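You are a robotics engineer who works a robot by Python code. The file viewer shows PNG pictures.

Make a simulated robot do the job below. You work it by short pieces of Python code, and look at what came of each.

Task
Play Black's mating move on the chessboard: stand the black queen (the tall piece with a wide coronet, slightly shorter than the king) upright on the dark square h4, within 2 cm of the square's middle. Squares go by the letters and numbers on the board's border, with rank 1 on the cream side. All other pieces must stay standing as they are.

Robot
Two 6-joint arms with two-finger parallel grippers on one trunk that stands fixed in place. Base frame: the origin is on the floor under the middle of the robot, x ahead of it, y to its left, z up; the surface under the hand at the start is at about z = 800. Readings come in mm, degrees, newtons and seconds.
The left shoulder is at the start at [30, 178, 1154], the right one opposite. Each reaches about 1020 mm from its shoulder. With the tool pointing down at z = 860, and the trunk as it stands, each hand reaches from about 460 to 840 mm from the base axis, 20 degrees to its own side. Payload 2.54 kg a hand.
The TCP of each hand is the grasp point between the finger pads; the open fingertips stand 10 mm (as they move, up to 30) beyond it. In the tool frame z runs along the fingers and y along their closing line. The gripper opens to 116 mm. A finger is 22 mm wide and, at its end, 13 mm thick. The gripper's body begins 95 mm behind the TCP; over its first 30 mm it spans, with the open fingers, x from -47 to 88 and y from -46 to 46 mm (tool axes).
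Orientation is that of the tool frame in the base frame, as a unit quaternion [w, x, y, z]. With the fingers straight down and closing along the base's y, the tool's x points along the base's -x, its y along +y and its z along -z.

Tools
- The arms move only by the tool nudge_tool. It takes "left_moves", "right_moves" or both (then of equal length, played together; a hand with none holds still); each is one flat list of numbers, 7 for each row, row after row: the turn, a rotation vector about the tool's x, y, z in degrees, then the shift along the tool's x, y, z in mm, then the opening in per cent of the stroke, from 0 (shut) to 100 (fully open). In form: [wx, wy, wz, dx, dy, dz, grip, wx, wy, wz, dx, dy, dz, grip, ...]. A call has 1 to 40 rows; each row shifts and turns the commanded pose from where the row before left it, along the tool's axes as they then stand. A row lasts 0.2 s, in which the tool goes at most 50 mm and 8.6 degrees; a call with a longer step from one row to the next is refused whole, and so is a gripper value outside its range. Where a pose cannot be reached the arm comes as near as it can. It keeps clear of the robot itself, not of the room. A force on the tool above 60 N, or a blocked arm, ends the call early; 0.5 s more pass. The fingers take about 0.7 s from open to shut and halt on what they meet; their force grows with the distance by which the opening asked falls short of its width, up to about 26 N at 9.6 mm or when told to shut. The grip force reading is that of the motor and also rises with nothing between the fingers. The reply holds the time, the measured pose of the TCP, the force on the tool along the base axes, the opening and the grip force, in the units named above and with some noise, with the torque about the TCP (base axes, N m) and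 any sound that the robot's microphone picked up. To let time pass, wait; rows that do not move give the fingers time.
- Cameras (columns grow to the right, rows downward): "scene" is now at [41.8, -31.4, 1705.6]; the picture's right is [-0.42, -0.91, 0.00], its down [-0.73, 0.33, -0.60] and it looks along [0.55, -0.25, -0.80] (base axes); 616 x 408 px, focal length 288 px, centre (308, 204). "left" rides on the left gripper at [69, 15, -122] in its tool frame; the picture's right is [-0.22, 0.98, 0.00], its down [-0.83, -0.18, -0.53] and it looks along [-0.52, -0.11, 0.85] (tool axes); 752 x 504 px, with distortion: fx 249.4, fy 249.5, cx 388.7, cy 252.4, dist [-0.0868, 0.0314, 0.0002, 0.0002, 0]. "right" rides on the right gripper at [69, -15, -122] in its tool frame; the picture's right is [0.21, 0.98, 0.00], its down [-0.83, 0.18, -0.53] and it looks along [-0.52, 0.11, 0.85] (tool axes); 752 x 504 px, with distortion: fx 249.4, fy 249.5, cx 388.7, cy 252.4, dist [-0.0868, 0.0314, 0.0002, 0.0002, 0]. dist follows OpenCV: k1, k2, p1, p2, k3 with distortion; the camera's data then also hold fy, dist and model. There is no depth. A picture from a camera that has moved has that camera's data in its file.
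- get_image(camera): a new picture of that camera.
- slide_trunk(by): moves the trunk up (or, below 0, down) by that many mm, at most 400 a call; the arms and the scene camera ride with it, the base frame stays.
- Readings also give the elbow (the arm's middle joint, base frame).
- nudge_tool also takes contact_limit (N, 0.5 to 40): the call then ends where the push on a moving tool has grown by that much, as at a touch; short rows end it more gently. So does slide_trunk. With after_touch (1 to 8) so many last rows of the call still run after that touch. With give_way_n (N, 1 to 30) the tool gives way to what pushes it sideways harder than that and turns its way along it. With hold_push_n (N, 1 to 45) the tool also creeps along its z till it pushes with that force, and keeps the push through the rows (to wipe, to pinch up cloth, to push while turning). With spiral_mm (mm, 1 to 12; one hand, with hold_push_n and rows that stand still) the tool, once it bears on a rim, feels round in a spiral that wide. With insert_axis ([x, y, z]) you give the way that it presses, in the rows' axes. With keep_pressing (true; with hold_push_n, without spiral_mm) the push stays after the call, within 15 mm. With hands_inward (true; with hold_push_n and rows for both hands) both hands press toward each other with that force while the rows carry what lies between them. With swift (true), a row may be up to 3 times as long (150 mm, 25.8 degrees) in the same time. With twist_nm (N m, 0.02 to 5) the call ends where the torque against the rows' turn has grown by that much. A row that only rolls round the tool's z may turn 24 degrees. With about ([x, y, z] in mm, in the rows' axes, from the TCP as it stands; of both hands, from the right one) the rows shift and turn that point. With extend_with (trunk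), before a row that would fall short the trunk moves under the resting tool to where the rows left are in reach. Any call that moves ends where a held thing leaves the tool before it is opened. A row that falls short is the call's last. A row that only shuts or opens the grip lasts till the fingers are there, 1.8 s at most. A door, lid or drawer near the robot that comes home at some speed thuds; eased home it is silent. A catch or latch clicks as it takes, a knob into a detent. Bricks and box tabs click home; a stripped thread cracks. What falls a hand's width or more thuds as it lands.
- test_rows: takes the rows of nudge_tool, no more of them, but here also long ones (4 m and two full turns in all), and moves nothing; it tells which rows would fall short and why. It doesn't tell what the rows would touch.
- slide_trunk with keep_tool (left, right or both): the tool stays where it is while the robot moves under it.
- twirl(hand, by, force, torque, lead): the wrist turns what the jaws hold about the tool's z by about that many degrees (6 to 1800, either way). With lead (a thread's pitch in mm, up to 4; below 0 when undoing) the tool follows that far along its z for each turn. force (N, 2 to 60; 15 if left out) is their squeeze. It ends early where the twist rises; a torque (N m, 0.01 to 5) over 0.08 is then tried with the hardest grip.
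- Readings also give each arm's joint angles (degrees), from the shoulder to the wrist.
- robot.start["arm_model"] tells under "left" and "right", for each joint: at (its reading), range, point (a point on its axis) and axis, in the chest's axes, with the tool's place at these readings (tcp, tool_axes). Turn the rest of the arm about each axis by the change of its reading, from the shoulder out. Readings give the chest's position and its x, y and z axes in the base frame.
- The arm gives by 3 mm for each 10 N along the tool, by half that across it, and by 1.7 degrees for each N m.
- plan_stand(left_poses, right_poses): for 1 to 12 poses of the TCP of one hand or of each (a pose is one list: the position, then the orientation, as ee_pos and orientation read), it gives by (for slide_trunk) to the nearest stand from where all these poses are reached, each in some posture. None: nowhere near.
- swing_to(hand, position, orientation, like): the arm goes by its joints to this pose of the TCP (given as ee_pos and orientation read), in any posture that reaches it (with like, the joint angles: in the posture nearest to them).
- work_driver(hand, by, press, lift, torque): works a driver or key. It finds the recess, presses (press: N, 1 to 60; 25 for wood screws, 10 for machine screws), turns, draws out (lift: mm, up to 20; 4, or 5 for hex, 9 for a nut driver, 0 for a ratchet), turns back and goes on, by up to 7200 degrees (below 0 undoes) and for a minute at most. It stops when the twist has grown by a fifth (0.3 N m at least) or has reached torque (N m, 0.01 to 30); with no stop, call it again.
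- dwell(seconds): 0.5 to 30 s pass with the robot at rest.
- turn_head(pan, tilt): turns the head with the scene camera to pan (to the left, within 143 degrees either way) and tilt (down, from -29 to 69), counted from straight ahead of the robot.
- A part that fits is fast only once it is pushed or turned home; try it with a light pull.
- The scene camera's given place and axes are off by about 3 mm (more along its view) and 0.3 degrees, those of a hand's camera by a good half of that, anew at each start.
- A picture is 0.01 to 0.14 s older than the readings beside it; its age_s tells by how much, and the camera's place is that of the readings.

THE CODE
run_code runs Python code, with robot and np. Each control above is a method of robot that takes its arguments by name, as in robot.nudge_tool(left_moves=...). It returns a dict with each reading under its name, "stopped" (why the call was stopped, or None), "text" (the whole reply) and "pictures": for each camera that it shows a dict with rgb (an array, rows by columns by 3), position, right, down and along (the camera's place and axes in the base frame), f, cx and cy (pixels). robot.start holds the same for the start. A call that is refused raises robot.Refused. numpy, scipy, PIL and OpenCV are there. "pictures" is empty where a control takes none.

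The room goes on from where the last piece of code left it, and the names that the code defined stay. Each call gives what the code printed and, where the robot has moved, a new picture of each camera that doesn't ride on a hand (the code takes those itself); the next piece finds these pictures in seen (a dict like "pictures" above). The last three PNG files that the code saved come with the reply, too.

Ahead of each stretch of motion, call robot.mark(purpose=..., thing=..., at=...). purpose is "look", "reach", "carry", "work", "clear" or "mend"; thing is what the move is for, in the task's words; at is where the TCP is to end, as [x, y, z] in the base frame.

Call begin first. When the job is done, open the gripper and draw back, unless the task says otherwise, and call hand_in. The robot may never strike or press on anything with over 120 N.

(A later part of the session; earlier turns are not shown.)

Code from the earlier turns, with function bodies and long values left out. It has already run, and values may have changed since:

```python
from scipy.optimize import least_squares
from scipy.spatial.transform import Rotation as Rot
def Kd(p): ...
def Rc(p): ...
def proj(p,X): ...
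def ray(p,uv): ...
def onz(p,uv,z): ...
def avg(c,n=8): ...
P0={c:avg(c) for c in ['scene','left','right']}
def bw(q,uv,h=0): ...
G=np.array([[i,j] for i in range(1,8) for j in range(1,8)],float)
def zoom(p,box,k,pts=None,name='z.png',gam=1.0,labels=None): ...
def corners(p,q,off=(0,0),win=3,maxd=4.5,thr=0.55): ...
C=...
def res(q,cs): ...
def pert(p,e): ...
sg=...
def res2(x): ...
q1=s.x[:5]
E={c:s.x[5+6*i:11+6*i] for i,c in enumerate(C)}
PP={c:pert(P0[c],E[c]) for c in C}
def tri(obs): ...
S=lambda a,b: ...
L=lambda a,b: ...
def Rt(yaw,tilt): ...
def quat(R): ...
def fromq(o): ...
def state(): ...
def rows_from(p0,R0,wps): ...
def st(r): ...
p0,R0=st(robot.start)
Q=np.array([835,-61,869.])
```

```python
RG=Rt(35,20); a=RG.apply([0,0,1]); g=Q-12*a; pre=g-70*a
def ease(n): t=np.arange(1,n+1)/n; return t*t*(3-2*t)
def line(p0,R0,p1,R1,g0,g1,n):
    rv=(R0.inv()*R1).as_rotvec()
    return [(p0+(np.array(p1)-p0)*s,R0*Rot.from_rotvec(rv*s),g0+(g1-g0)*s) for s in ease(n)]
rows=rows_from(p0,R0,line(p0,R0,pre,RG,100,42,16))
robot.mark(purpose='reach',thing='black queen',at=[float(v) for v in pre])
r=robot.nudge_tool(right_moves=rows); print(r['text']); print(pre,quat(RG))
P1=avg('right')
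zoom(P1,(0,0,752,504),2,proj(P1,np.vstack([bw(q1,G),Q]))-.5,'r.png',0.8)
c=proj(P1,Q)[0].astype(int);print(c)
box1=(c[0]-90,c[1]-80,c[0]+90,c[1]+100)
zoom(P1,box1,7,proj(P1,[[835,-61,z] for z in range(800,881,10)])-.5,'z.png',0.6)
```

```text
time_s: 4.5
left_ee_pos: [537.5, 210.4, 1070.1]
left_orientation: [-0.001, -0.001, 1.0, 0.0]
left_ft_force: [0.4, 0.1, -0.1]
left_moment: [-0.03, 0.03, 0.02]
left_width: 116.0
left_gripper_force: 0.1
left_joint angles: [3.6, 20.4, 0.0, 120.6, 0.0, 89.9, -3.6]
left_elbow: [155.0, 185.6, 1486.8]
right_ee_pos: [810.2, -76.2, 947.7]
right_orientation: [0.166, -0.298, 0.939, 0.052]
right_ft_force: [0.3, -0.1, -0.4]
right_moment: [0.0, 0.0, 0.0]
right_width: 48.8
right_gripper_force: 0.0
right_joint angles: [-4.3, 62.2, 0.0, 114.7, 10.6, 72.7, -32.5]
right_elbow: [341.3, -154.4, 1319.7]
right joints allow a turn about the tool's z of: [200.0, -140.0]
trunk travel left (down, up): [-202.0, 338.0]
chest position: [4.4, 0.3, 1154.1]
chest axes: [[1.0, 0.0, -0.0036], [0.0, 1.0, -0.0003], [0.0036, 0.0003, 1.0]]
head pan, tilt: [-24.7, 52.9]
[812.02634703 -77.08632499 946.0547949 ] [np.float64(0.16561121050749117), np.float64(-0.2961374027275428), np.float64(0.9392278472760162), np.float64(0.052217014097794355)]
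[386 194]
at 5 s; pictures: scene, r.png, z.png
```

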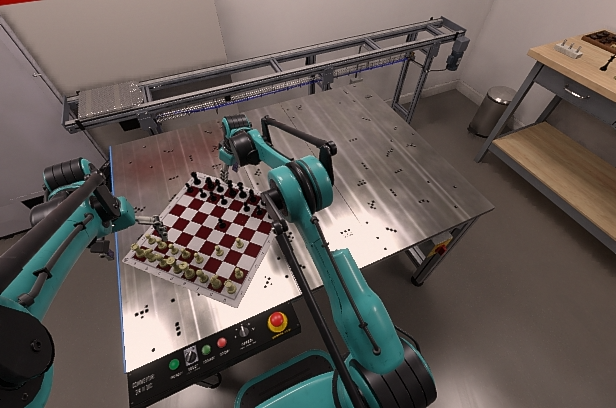

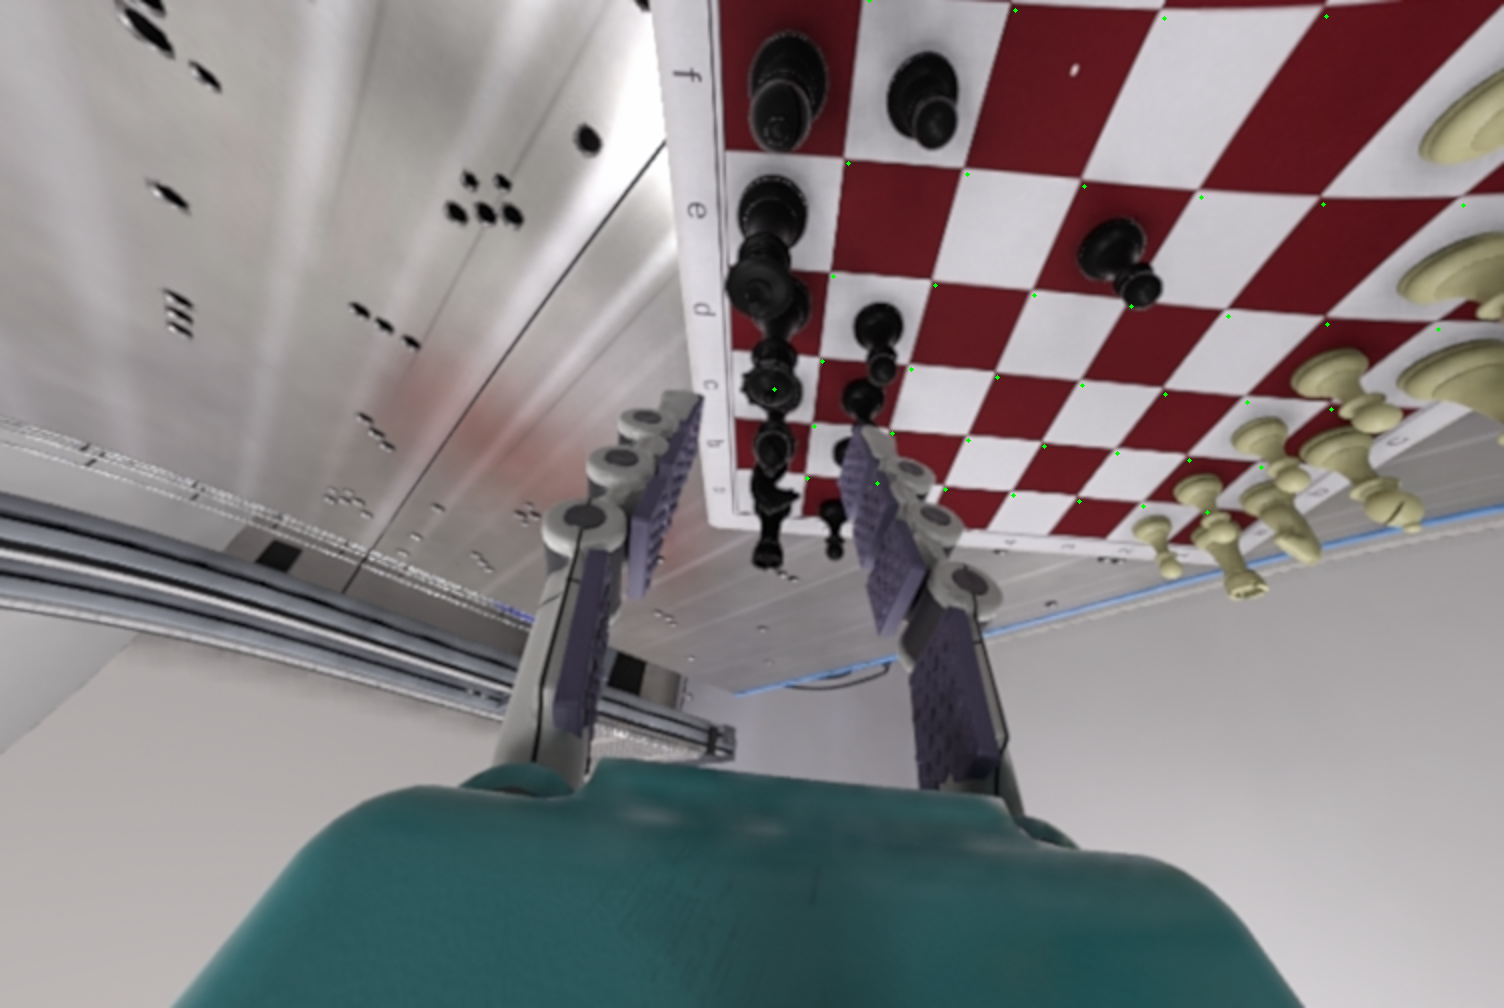

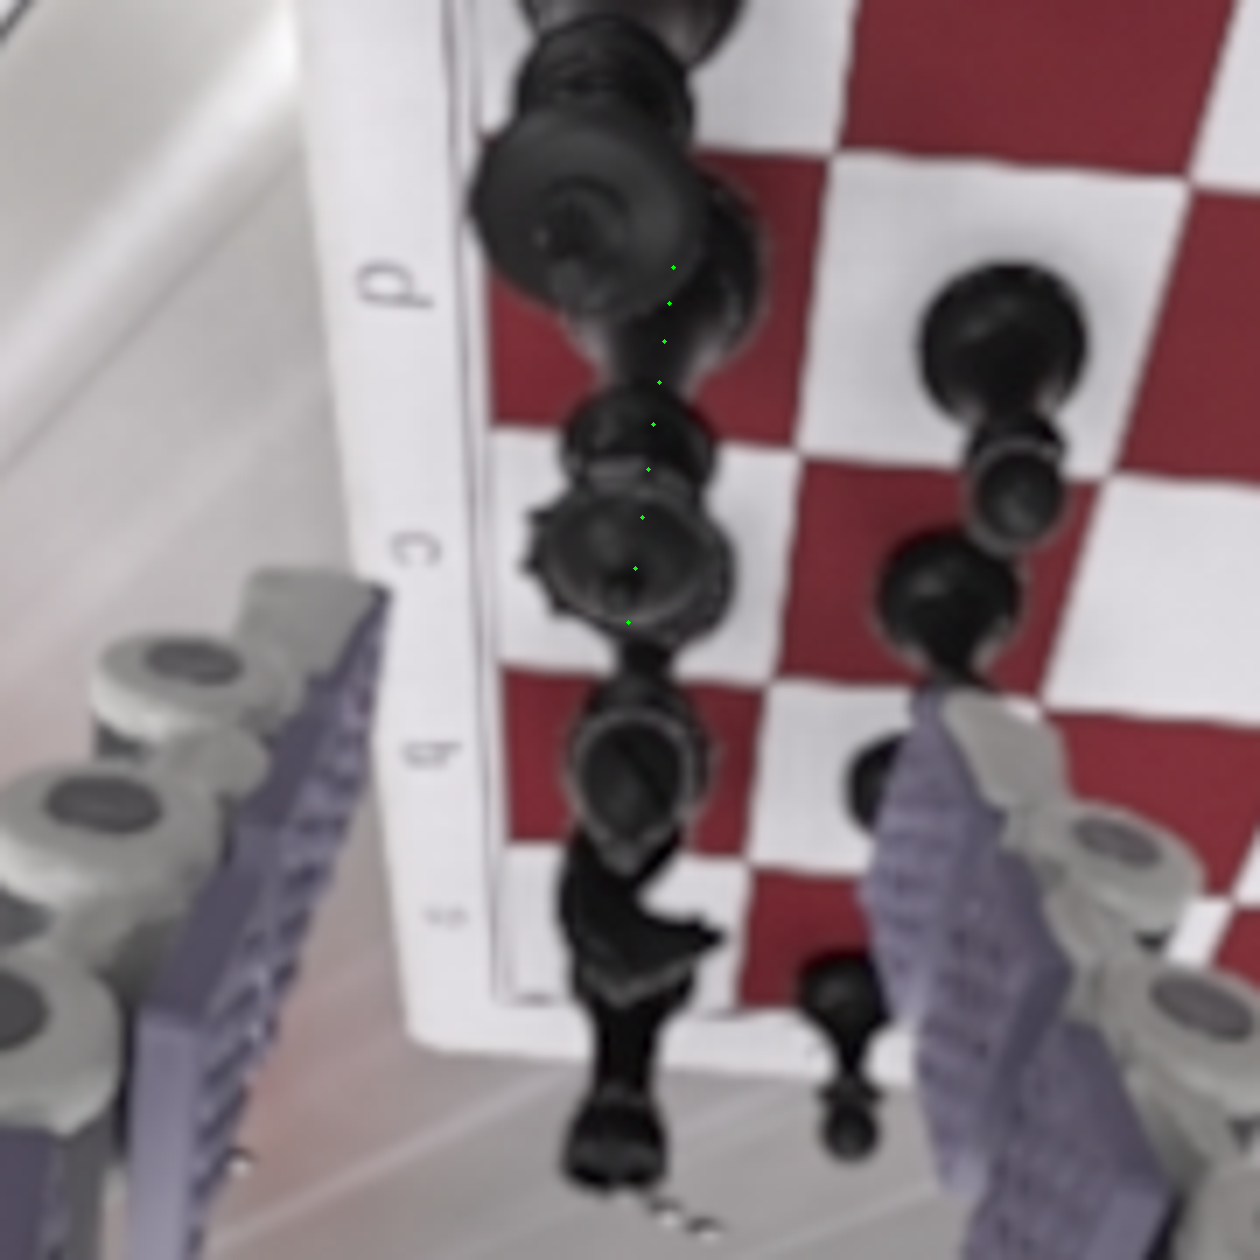

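```python
p1,R1=st(r)
C1=corners(PP1:=pert(P1,E['right']),q1,(0,0),win=4); print(len(C1[0]))
views=[(P0[c],C[c],i) for i,c in enumerate(C)]+[(P1,C1,2)]
def res3(x):
    o=[x[5+6*i:11+6*i]/sg[c] for i,c in enumerate(C)]
    for k,(p,cc,i) in enumerate(views):
        e2=x[23+6*k:29+6*k]
        o+=[(proj(pert(p,x[5+6*i:11+6*i]+e2),bw(x,cc[0]))-cc[1]).ravel()/0.2,e2/np.array([.3,.3,.3,.04,.04,.04])]
    return np.concatenate(o)
s=least_squares(res3,np.r_[q1,np.zeros(18+6*len(views))]);np.set_printoptions(suppress=True);print(s.x.round(2),np.std(s.fun)); print(np.sqrt(np.diag(np.linalg.inv(s.jac.T@s.jac)))[:5])
q2=s.x[:5]; E={c:s.x[5+6*i:11+6*i] for i,c in enumerate(C)}
V=[pert(p,s.x[5+6*i:11+6*i]+s.x[23+6*k:29+6*k]) for k,(p,cc,i) in enumerate(views)]
Z=lambda a,b:np.array([a,b])/7+box1[:2]
print('coronet',tri([(V[0],S(522,305)),(V[1],L(420,668)),(V[3],Z(622,555))]))
print('collar',tri([(V[0],S(540,372)),(V[1],L(467,555)),(V[3],Z(639,443))]))
print('base',tri([(V[0],S(587,505)),(V[1],L(545,335)),(V[3],Z(660,275))]))
print('king crown',tri([(V[0],S(718,345)),(V[3],Z(588,212))]))
print('coronet edges',onz(V[3],[Z(527,555),Z(715,560)],870),'collar',onz(V[3],[Z(562,440),Z(716,450)],849))
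print('king edges',onz(V[3],[Z(472,205),Z(705,220)],870))
def intool(p,uv,pp,RR,axis,val):
    o=RR.inv().apply(p['position']-pp); d=RR.inv().apply(ray(p,uv)); return (o+d*((val-o[axis])/d[:,axis])[:,None]).round(1)
print('cam in tool',R1.inv().apply(P1['position']-p1))
print('right pad',intool(V[3],[Z(915,695),Z(862,880),Z(955,825),Z(900,1020),Z(1010,985),Z(945,1190)],p1,R1,1,24.4))
print('x=11 edge',intool(V[3],[Z(915,695),Z(955,825),Z(1010,985),Z(392,592),Z(350,690),Z(290,830),Z(190,1020)],p1,R1,0,11))
zoom(P1,(260,170,520,400),5,None,'z.png',0.7)
print('h4',bw(q2,[7.5,3.5]))
```

```text
20
[702.55  50.29 798.73  -2.36  50.12  -0.28  -1.4   -1.07   0.01  -0.04
  -0.11  -0.24  -0.46   1.72   0.03   0.1    0.01  -0.6    0.81   1.22
  -0.11   0.     0.28  -0.    -0.01  -0.     0.    -0.    -0.    -0.01
  -0.01   0.02   0.     0.01   0.    -0.01  -0.08   0.05   0.01  -0.
  -0.01  -0.01   0.1   -0.03  -0.02   0.     0.02] 0.5254507809090889
[1.05599103 1.10344489 1.86997767 0.00162106 0.13800612]
coronet (array([837.3, -61.6, 868.9]), [array([0.1 , 0.22]), array([0.06, 0.38]), array([-0.07,  0.08])])
collar (array([837.1, -61.3, 847.5]), [array([0.22, 0.18]), array([ 0.  , -0.02]), array([-0.15,  1.2 ])])
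base (array([836.4, -61.5, 804. ]), [array([ 0.02, -0.1 ]), array([0.17, 0.06]), array([ 0.38, -0.57])])
king crown (array([808.2, -96.4, 871. ]), [array([0.01, 0.01]), array([0.02, 0.08])])
coronet edges [[845.3552164  -69.67434863 870.        ]
 [828.41837453 -54.38652825 870.        ]] collar [[842.4337403  -69.59906658 849.        ]
 [828.43107191 -55.63098384 849.        ]]
king edges [[ 816.93784707 -104.61920813  870.        ]
 [ 800.13286504  -87.66326077  870.        ]]
cam in tool [  69.30605625  -15.44634022 -121.24772633]
right pad [[  6.7  24.4  36.7]
 [-13.2  24.4  34.5]
 [  6.3  24.4  10.2]
 [-11.7  24.4   6.8]
 [  6.7  24.4 -15.3]
 [-10.4  24.4 -18.1]]
x=11 edge [[ 11.   21.6  25.7]
 [ 11.   21.3   0.2]
 [ 11.   21.6 -22.8]
 [ 11.  -26.1  25.2]
 [ 11.  -26.6   3.4]
 [ 11.  -27.2 -19.8]
 [ 11.  -28.8 -42.5]]
h4 [[560.00888483 -54.98794111 798.72663007]]
at 5 s; pictures: z.png
```

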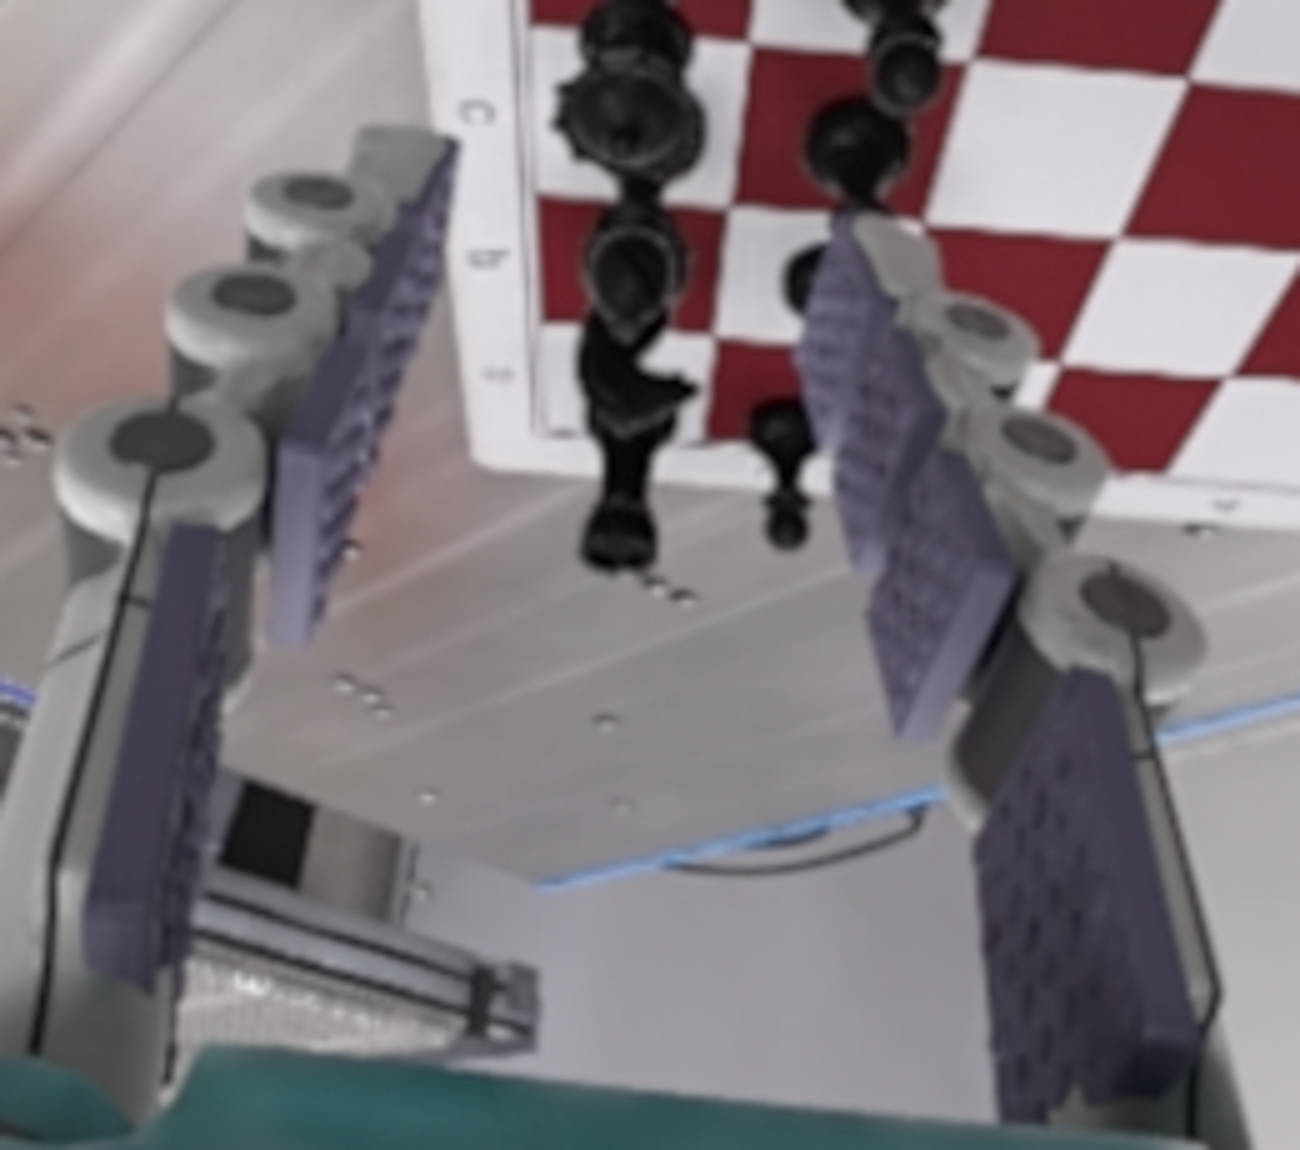

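```python
Q=np.array([837.1,-61.6,869.])
g=Q-RG.apply([-2,-1.5,10]); print(g)
robot.mark(purpose='reach',thing='black queen',at=[float(v) for v in g])
r=robot.nudge_tool(right_moves=rows_from(p1,RG,line(p1,RG,g,RG,42,36,7))); print(r['text'])
p2,R2=st(r)
P2=avg('right'); V2=pert(P2,E['right'])
box2=(280,110,500,330)
zoom(V2,box2,6,proj(V2,[[837,-61.6,z] for z in range(799,880,10)])-.5,'z.png',0.6)
print(R2.inv().apply(Q-p2))
```

```text
[831.89846809 -63.41098997 877.71288592]
time_s: 6.5
left_ee_pos: [537.5, 210.4, 1070.1]
left_orientation: [-0.001, -0.001, 1.0, 0.0]
left_ft_force: [0.2, -0.8, 0.7]
left_moment: [0.04, 0.0, 0.03]
left_width: 116.0
left_gripper_force: 0.1
left_joint angles: [3.6, 20.3, 0.0, 120.6, 0.0, 89.9, -3.6]
left_elbow: [155.0, 185.6, 1486.8]
right_ee_pos: [831.9, -64.0, 878.1]
right_orientation: [0.166, -0.298, 0.939, 0.05]
right_ft_force: [0.7, -0.2, 1.3]
right_moment: [0.0, -0.02, -0.03]
right_width: 42.1
right_gripper_force: 0.1
right_joint angles: [-5.2, 73.3, 0.0, 116.0, 10.1, 72.3, -31.6]
right_elbow: [367.4, -148.7, 1256.9]
right joints allow a turn about the tool's z of: [200.0, -140.0]
trunk travel left (down, up): [-202.0, 338.0]
chest position: [4.7, 0.3, 1154.1]
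chest axes: [[1.0, 0.0, -0.0038], [0.0, 1.0, -0.0003], [0.0038, 0.0003, 1.0]]
head pan, tilt: [-24.7, 52.9]
[-2.18682545 -0.98693259 10.48111437]
at 6 s; pictures: scene, z.png
```

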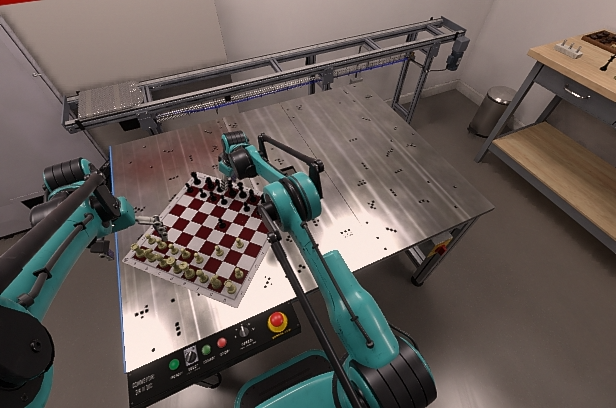

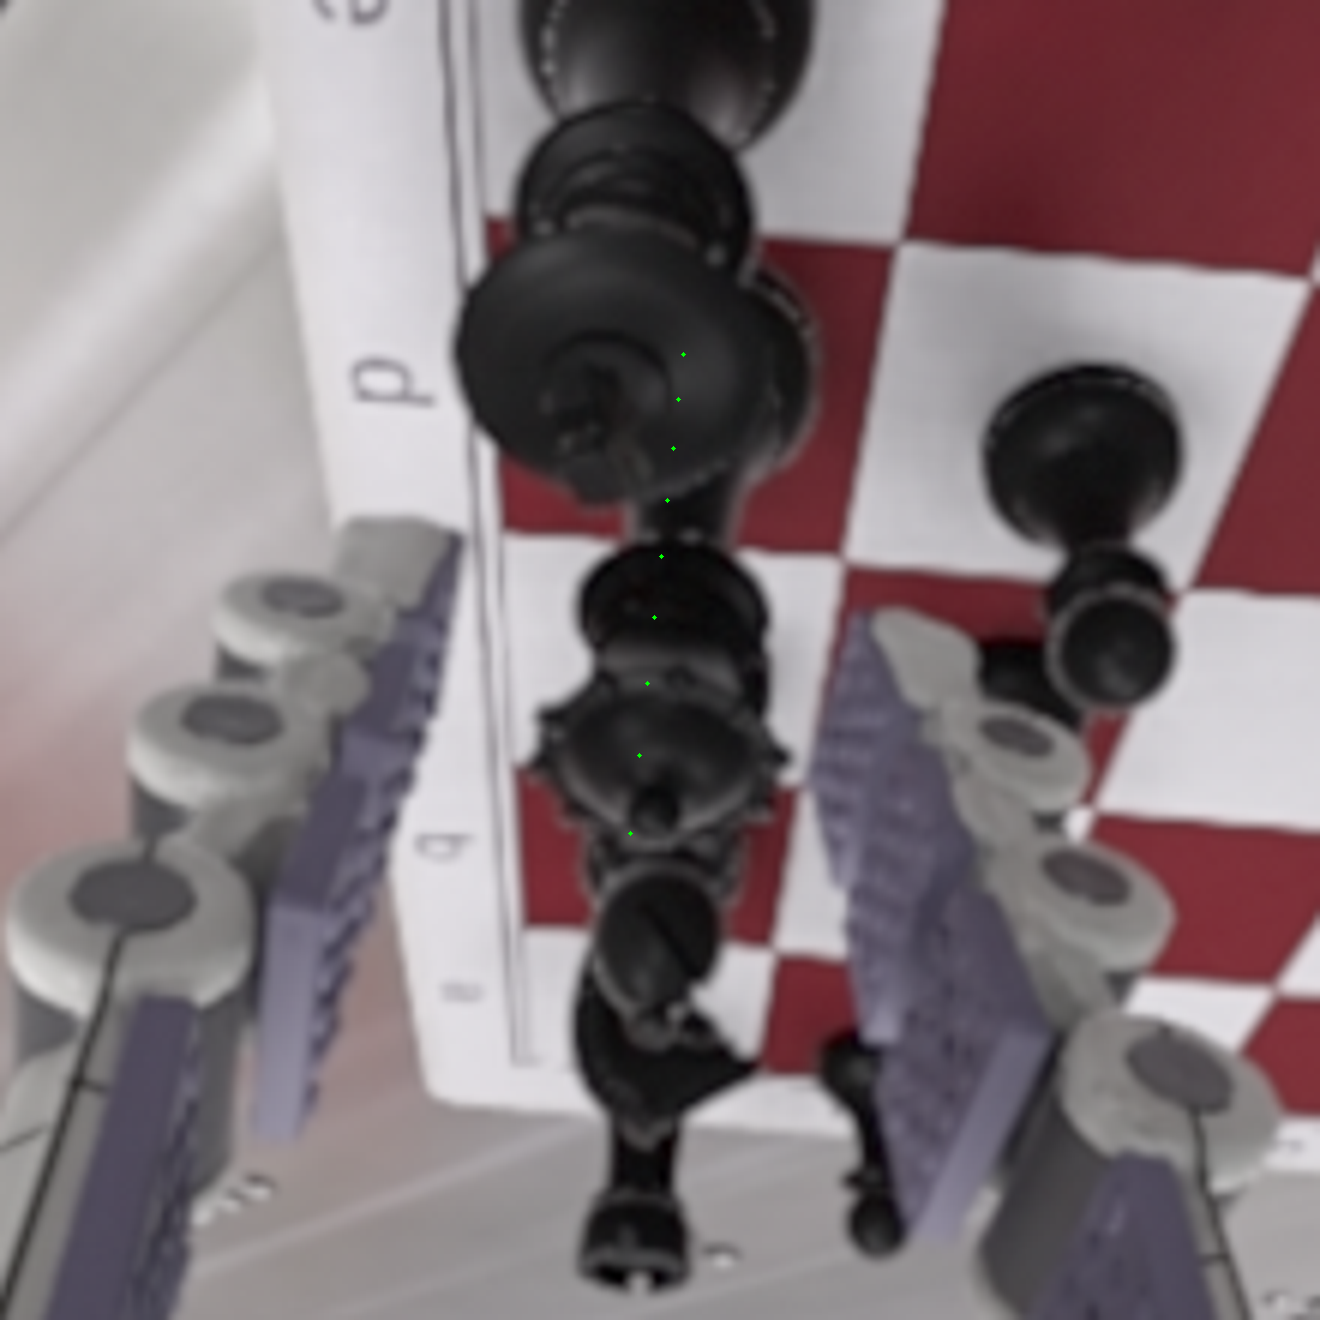

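```python
Z2=lambda a,b:np.array([a,b])/6+box2[:2]
print('pads',intool(V2,[Z2(463,537),Z2(853,615),Z2(323,905),Z2(1020,1025)],p2,R2,0,10))
print('coronet',intool(V2,[Z2(530,750),Z2(790,775)],p2,R2,0,-2))
print('collar',intool(V2,[Z2(578,605),Z2(768,620)],p2,R2,0,5))
print(tri([(V[3],Z(622,555)),(V2,Z2(660,762))]))
print(tri([(V[0],S(522,305)),(V[1],L(420,668)),(V2,Z2(660,762))]))
C2=corners(V2,q2,(0,0),win=4,maxd=7);print(len(C2[0]))
s2=least_squares(lambda x:(proj(V2,bw(np.r_[x,q2[4]],C2[0]))-C2[1]).ravel(),q2[:4]);print(s2.x,q2,np.std(s2.fun))
print('cam in tool',R2.inv().apply(P2['position']-p2))
```

```text
pads [[ 10.  -22.3  27.8]
 [ 10.   19.9  28. ]
 [ 10.  -24.1 -40.5]
 [ 10.   23.7 -40.4]]
coronet [[ -2.  -11.7   7.1]
 [ -2.   14.8  12. ]]
collar [[ 5.  -9.2 27.8]
 [ 5.  12.2 34.2]]
(array([833.8, -63.1, 873. ]), [array([ 1.33, -0.14]), array([-1.89,  0.18])])
(array([835.5, -60.8, 870.4]), [array([-0.07,  0.34]), array([-0.19,  0.38]), array([-1.01,  0.23])])
16
[701.50234639  51.8412657  798.16978834  -2.35989065] [702.55341135  50.28784995 798.72663007  -2.36356498  50.1214    ] 0.6695107745086283
cam in tool [  69.52032309  -14.43806918 -121.24193514]
at 6 s; pictures: none, as the robot has not moved
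```

```python
g3=p2+R2.apply([0,2.2,0])
robot.mark(purpose='reach',thing='black queen',at=[float(v) for v in g3])
rows=[0,0,0,0,1.4,0,32, 0,0,0,0,0.8,0,27, 0,0,0,0,0,0,23, 0,0,0,0,0,0,19, 0,0,0,0,0,0,14]
r=robot.nudge_tool(right_moves=rows); print(r['text'])
p3,R3=st(r)
P3=avg('right'); V3=pert(P3,E['right'])
zoom(V3,box2,6,None,'z.png',0.6)
```

```text
time_s: 8.1
left_ee_pos: [537.6, 210.5, 1070.0]
left_orientation: [-0.001, -0.001, 1.0, 0.0]
left_ft_force: [0.5, -0.3, 0.3]
left_mean force: [0.23, 0.19, -0.05]
left_moment: [0.01, 0.0, 0.02]
left_width: 116.0
left_gripper_force: 0.0
left_joint angles: [3.6, 20.3, 0.0, 120.6, 0.0, 89.9, -3.6]
left_elbow: [155.0, 185.6, 1486.8]
right_ee_pos: [832.3, -60.9, 878.8]
right_orientation: [0.166, -0.298, 0.939, 0.052]
right_ft_force: [-1.2, -0.1, 0.3]
right_mean force: [-0.2, 0.1, 0.21]
right_moment: [0.01, -0.01, -0.02]
right_width: 25.2
right_gripper_force: 18.8
right_joint angles: [-5.3, 73.1, 0.0, 116.1, 10.3, 72.4, -31.5]
right_elbow: [369.0, -146.0, 1256.4]
right joints allow a turn about the tool's z of: [200.0, -140.0]
trunk travel left (down, up): [-202.0, 338.0]
chest position: [4.7, 0.4, 1154.1]
chest axes: [[1.0, 0.0, -0.0038], [0.0, 1.0, -0.0003], [0.0038, 0.0003, 1.0]]
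head pan, tilt: [-24.7, 52.9]
at 8 s; pictures: scene, z.png
```

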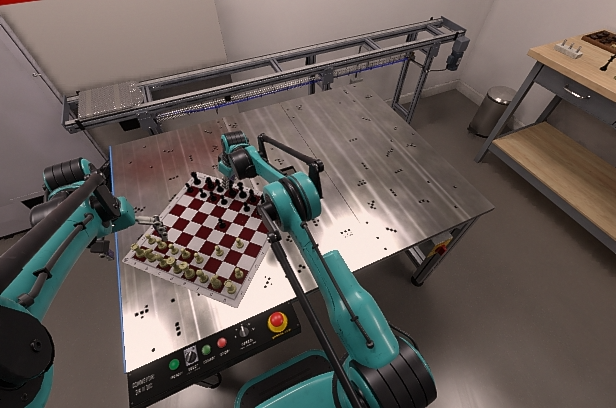

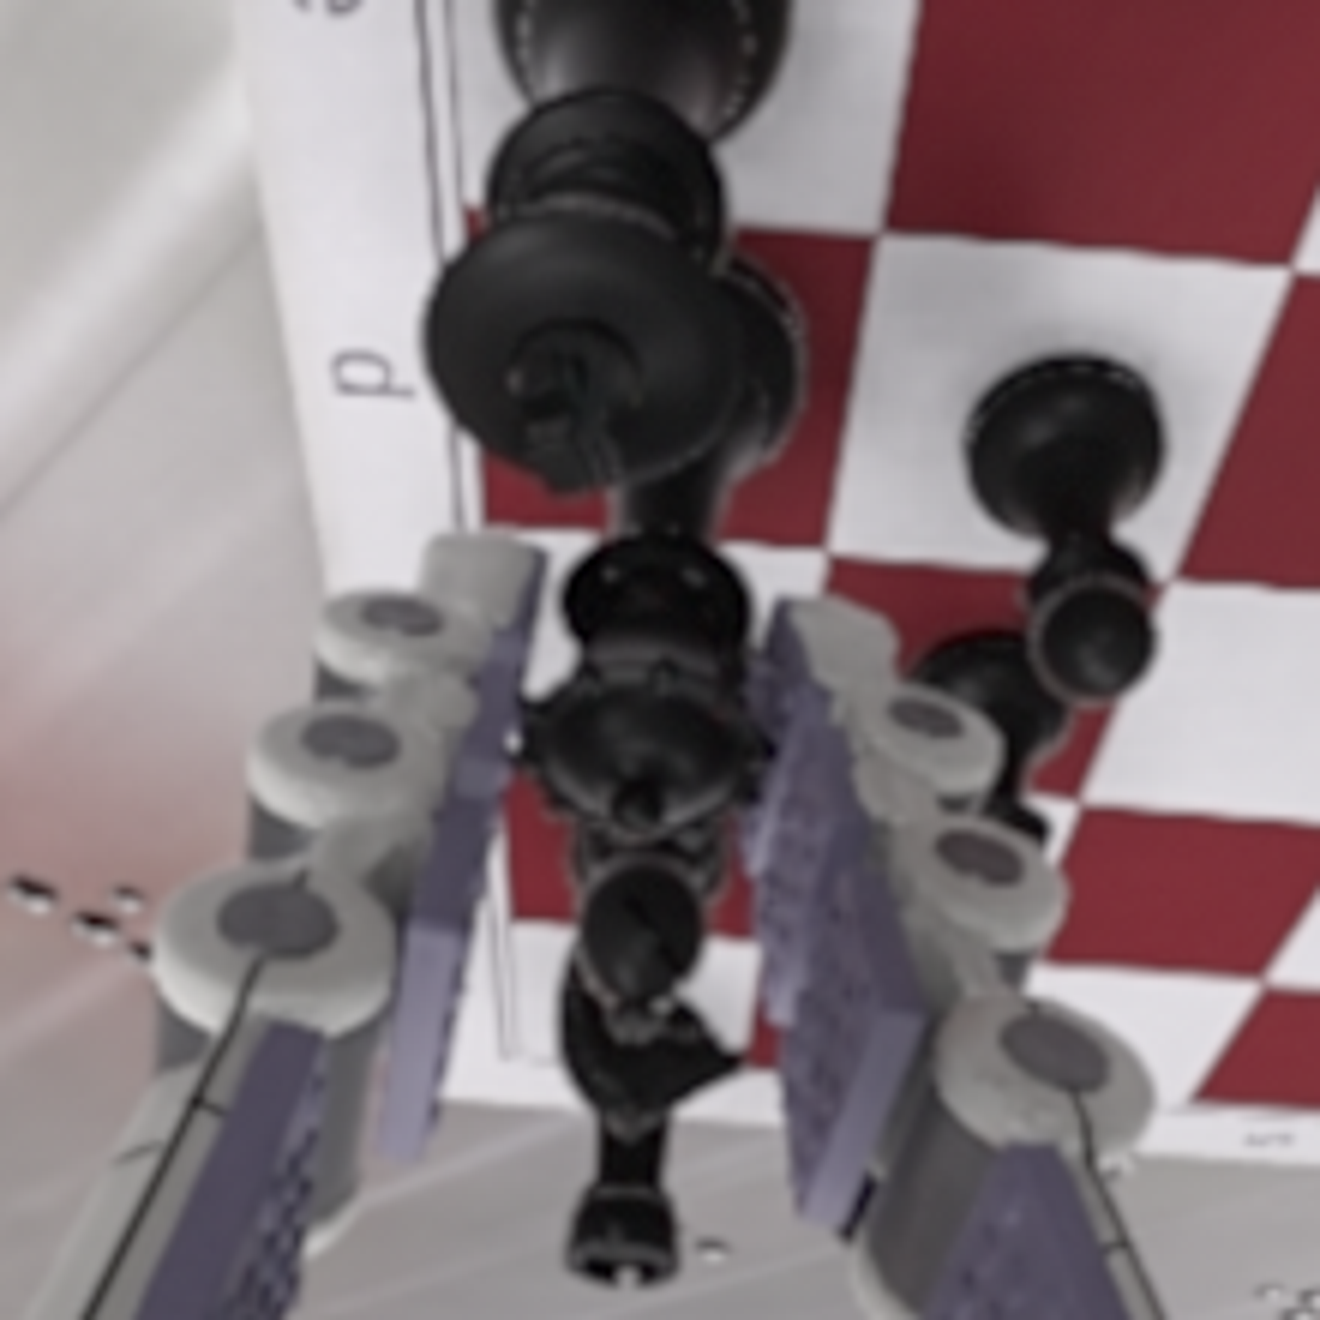

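```python
from scipy.interpolate import BSpline
D=np.array([559.3-835.7,-54.7+60.8,0]); place=p3+D
up=np.array([0,0,1.])
cp=np.array([p3,p3+50*up,p3+95*up,p3+110*up+0.08*D,p3+110*up+0.5*D,p3+95*up+0.95*D,place+60*up,place+22*up])
k=3;n=len(cp);sp=BSpline(np.r_[[0]*k,np.linspace(0,1,n-k+1),[1]*k],cp,k)
X=sp(np.linspace(0,1,600));sl=np.r_[0,np.cumsum(np.linalg.norm(np.diff(X,axis=0),axis=1))]
pts=np.array([[np.interp(e*sl[-1],sl,X[:,i]) for i in range(3)] for e in ease(22)])
print((pts-p3).round(0))
rows=rows_from(p3,RG,[(p,RG,14) for p in pts])
t=robot.test_rows(right_moves=rows)['text'];print(t)
if 'every row' in t:
    robot.mark(purpose='carry',thing='black queen',at=[float(v) for v in place])
    r=robot.nudge_tool(right_moves=rows); print(r['text'])
    p4,R4=st(r)
    P4=avg('right'); V4=pert(P4,E['right'])
    zoom(V4,(0,0,752,504),2,proj(V4,np.vstack([bw(q2,G),bw(q2,[7.5,3.5])]))-.5,'r.png',0.8)
    zoom(V4,box2,6,proj(V4,np.vstack([bw(q2,[7.5,3.5],h) for h in (0,22,32,42,52,62,72,82,92)]))-.5,'z.png',0.6)
    print(place)
```

```text
[[  -0.    0.    3.]
 [  -0.    0.   10.]
 [  -0.    0.   21.]
 [  -0.    0.   37.]
 [  -0.    0.   55.]
 [  -2.    0.   76.]
 [ -10.    0.   98.]
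 [ -34.    1.  107.]
 [ -61.    1.  109.]
 [ -89.    2.  109.]
 [-117.    3.  109.]
 [-145.    3.  107.]
 [-173.    4.  105.]
 [-200.    4.  101.]
 [-225.    5.   96.]
 [-248.    5.   88.]
 [-264.    6.   75.]
 [-273.    6.   58.]
 [-275.    6.   43.]
 [-276.    6.   32.]
 [-276.    6.   25.]
 [-276.    6.   22.]]
every row is in reach
time_s: 12.9
left_ee_pos: [537.6, 210.4, 1070.1]
left_orientation: [-0.001, -0.001, 1.0, 0.0]
left_ft_force: [0.6, 0.4, 0.4]
left_moment: [-0.02, 0.01, 0.0]
left_width: 116.0
left_gripper_force: 0.1
left_joint angles: [3.6, 20.5, 0.0, 120.6, 0.0, 89.9, -3.6]
left_elbow: [154.8, 186.5, 1482.4]
right_ee_pos: [555.1, -56.4, 900.2]
right_orientation: [0.166, -0.298, 0.939, 0.052]
right_ft_force: [0.2, -0.5, -0.4]
right_moment: [0.03, -0.01, 0.0]
right_width: 20.9
right_gripper_force: 9.6
right_joint angles: [-9.1, 38.6, 0.0, 155.1, 9.0, 71.7, -27.5]
right_elbow: [246.1, -144.6, 1433.7]
right joints allow a turn about the tool's z of: [200.0, -140.0]
trunk travel left (down, up): [-202.0, 338.0]
chest position: [2.7, 0.1, 1153.1]
chest axes: [[1.0, 0.0, -0.003], [0.0, 1.0, -0.0003], [0.003, 0.0003, 1.0]]
head pan, tilt: [-24.7, 52.9]
[555.9 -54.8 878.8]
at 13 s; pictures: scene, r.png, z.png
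```

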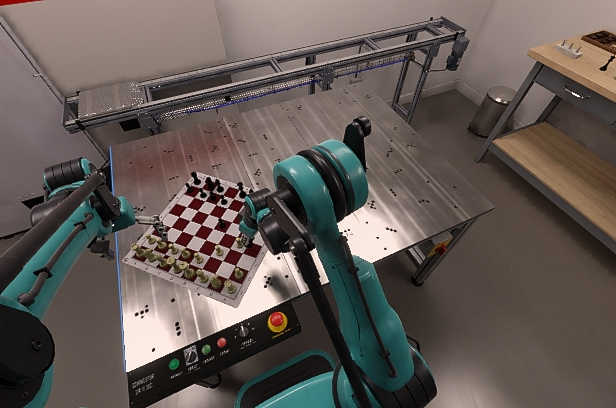

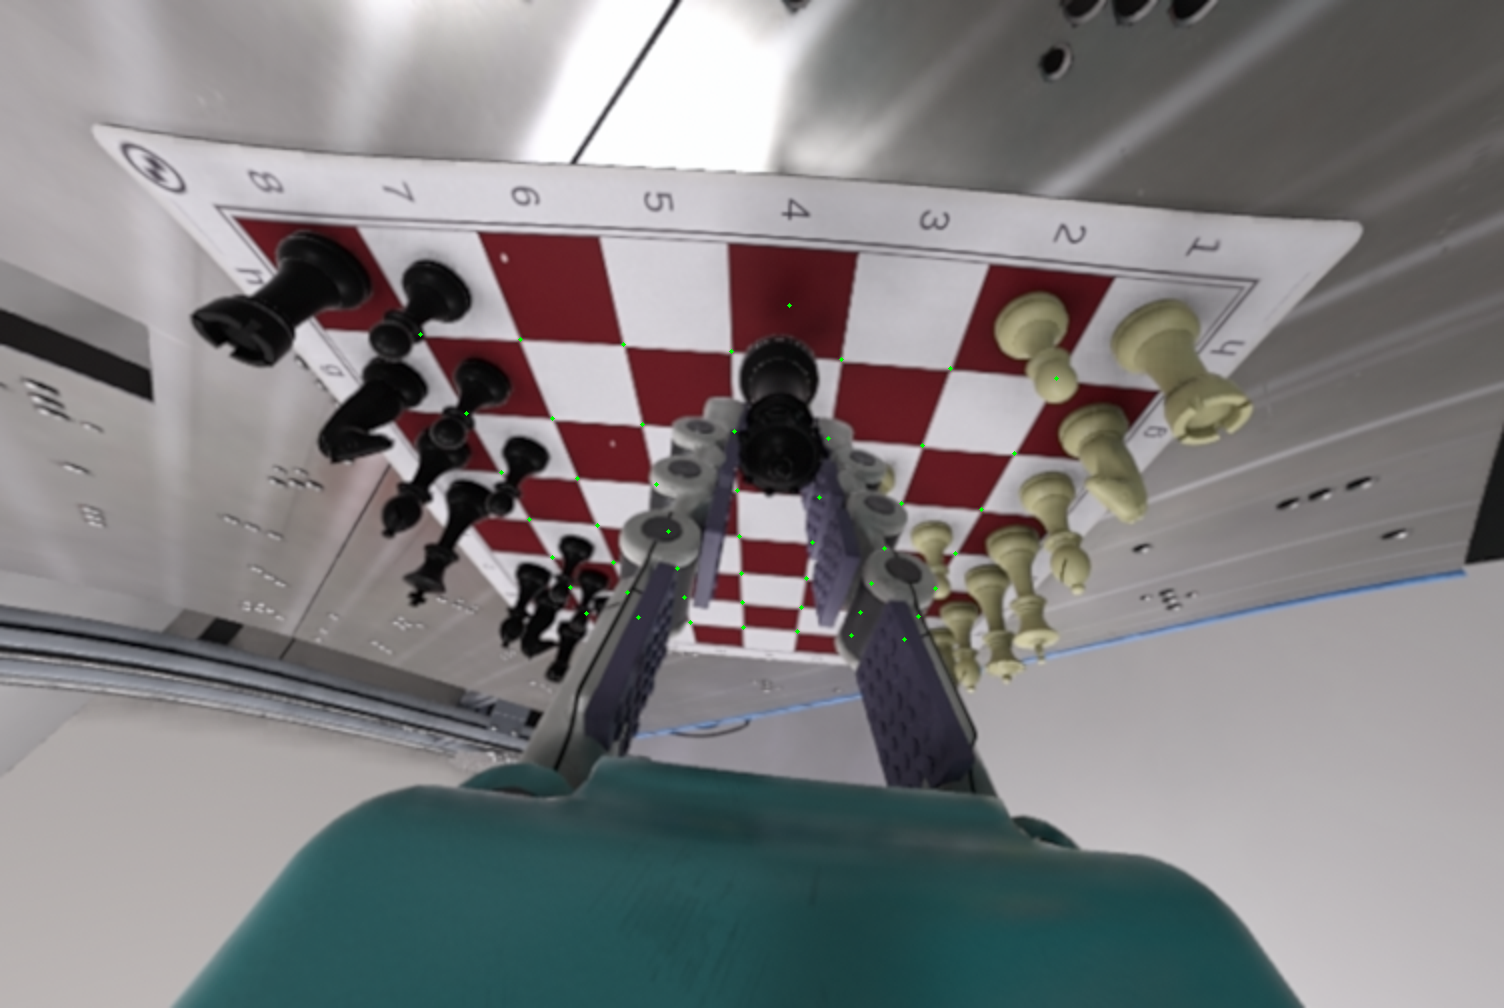

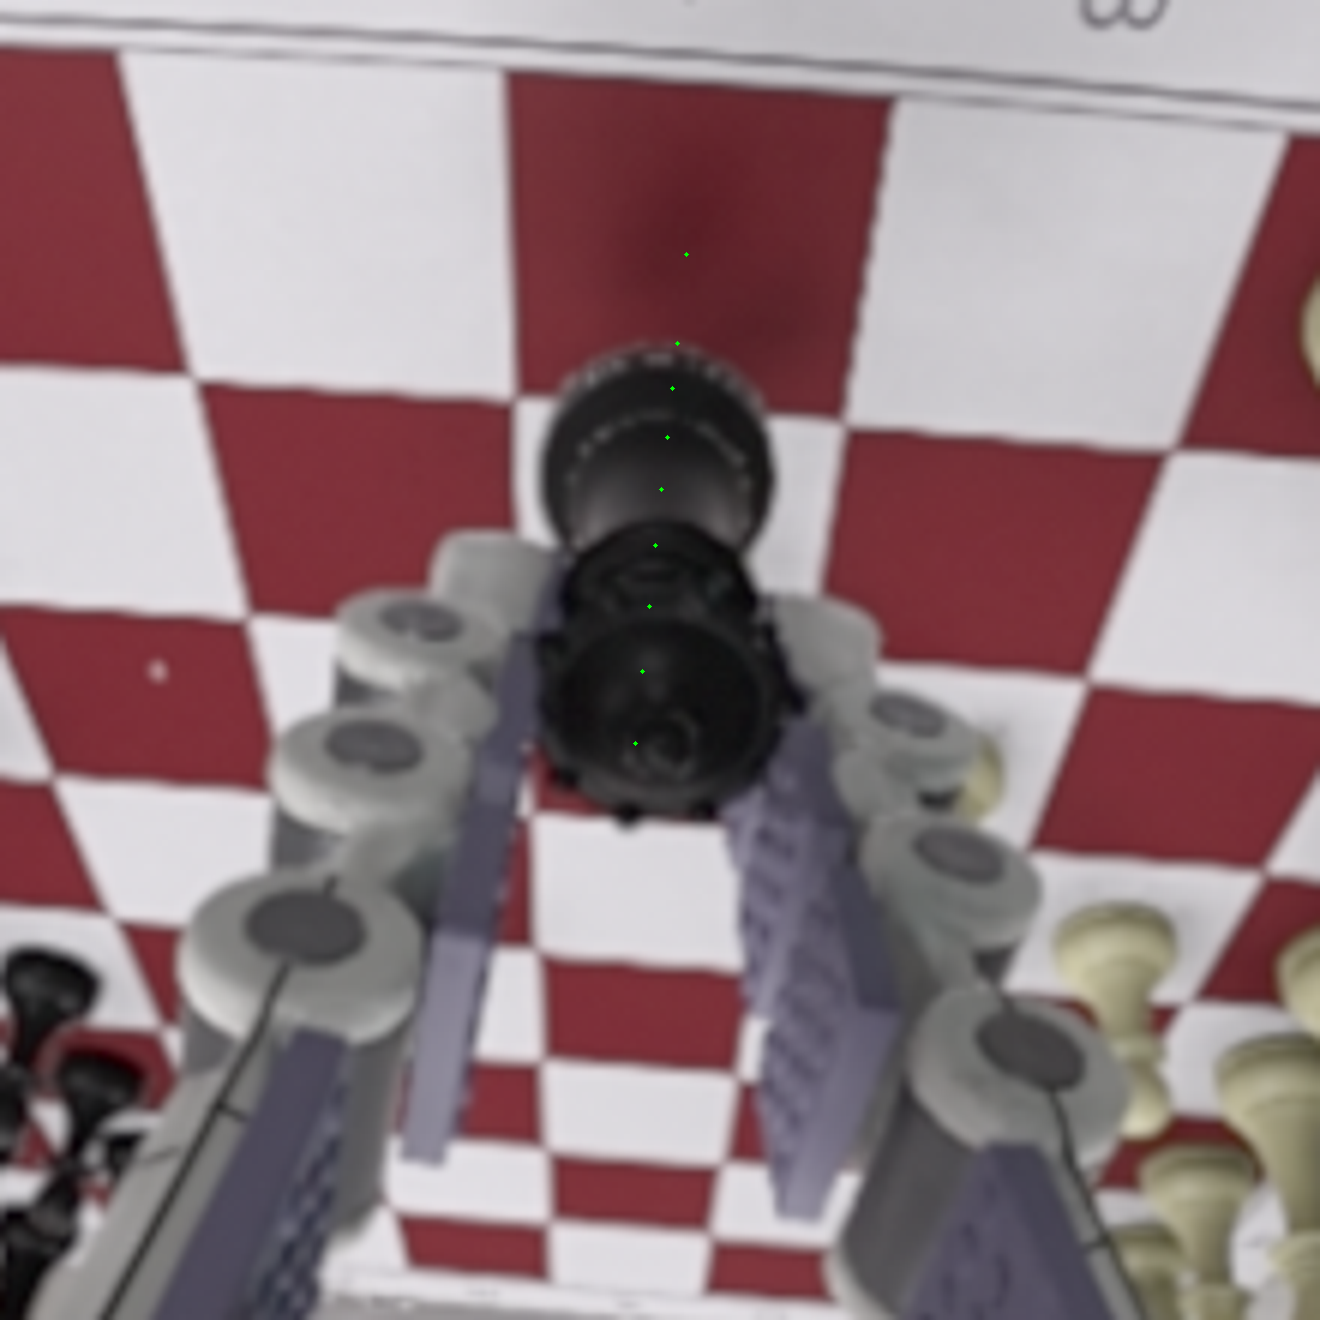

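```python
PL4=avg('left');VL4=pert(PL4,E['left']);PS4=avg('scene');VS4=pert(PS4,E['scene'])
axp=np.vstack([bw(q2,[7.5,3.5],h) for h in (0,22,32,42,52,62,72,82,92)])
c=proj(VL4,axp[4])[0].astype(int);boxL=(c[0]-55,c[1]-45,c[0]+55,c[1]+45);print(boxL)
zoom(VL4,boxL,12,proj(VL4,axp)-.5,'l.png',0.6)
c=proj(VS4,axp[4])[0].astype(int);boxS=(c[0]-30,c[1]-30,c[0]+30,c[1]+30);print(boxS)
zoom(VS4,boxS,18,proj(VS4,axp)-.5,'s.png',0.6)
zoom(VS4,(110,150,310,320),6,None,'s2.png',0.8)
```

```text
(np.int64(167), np.int64(171), np.int64(277), np.int64(261))
(np.int64(220), np.int64(212), np.int64(280), np.int64(272))
at 13 s; pictures: l.png, s.png, s2.png
```

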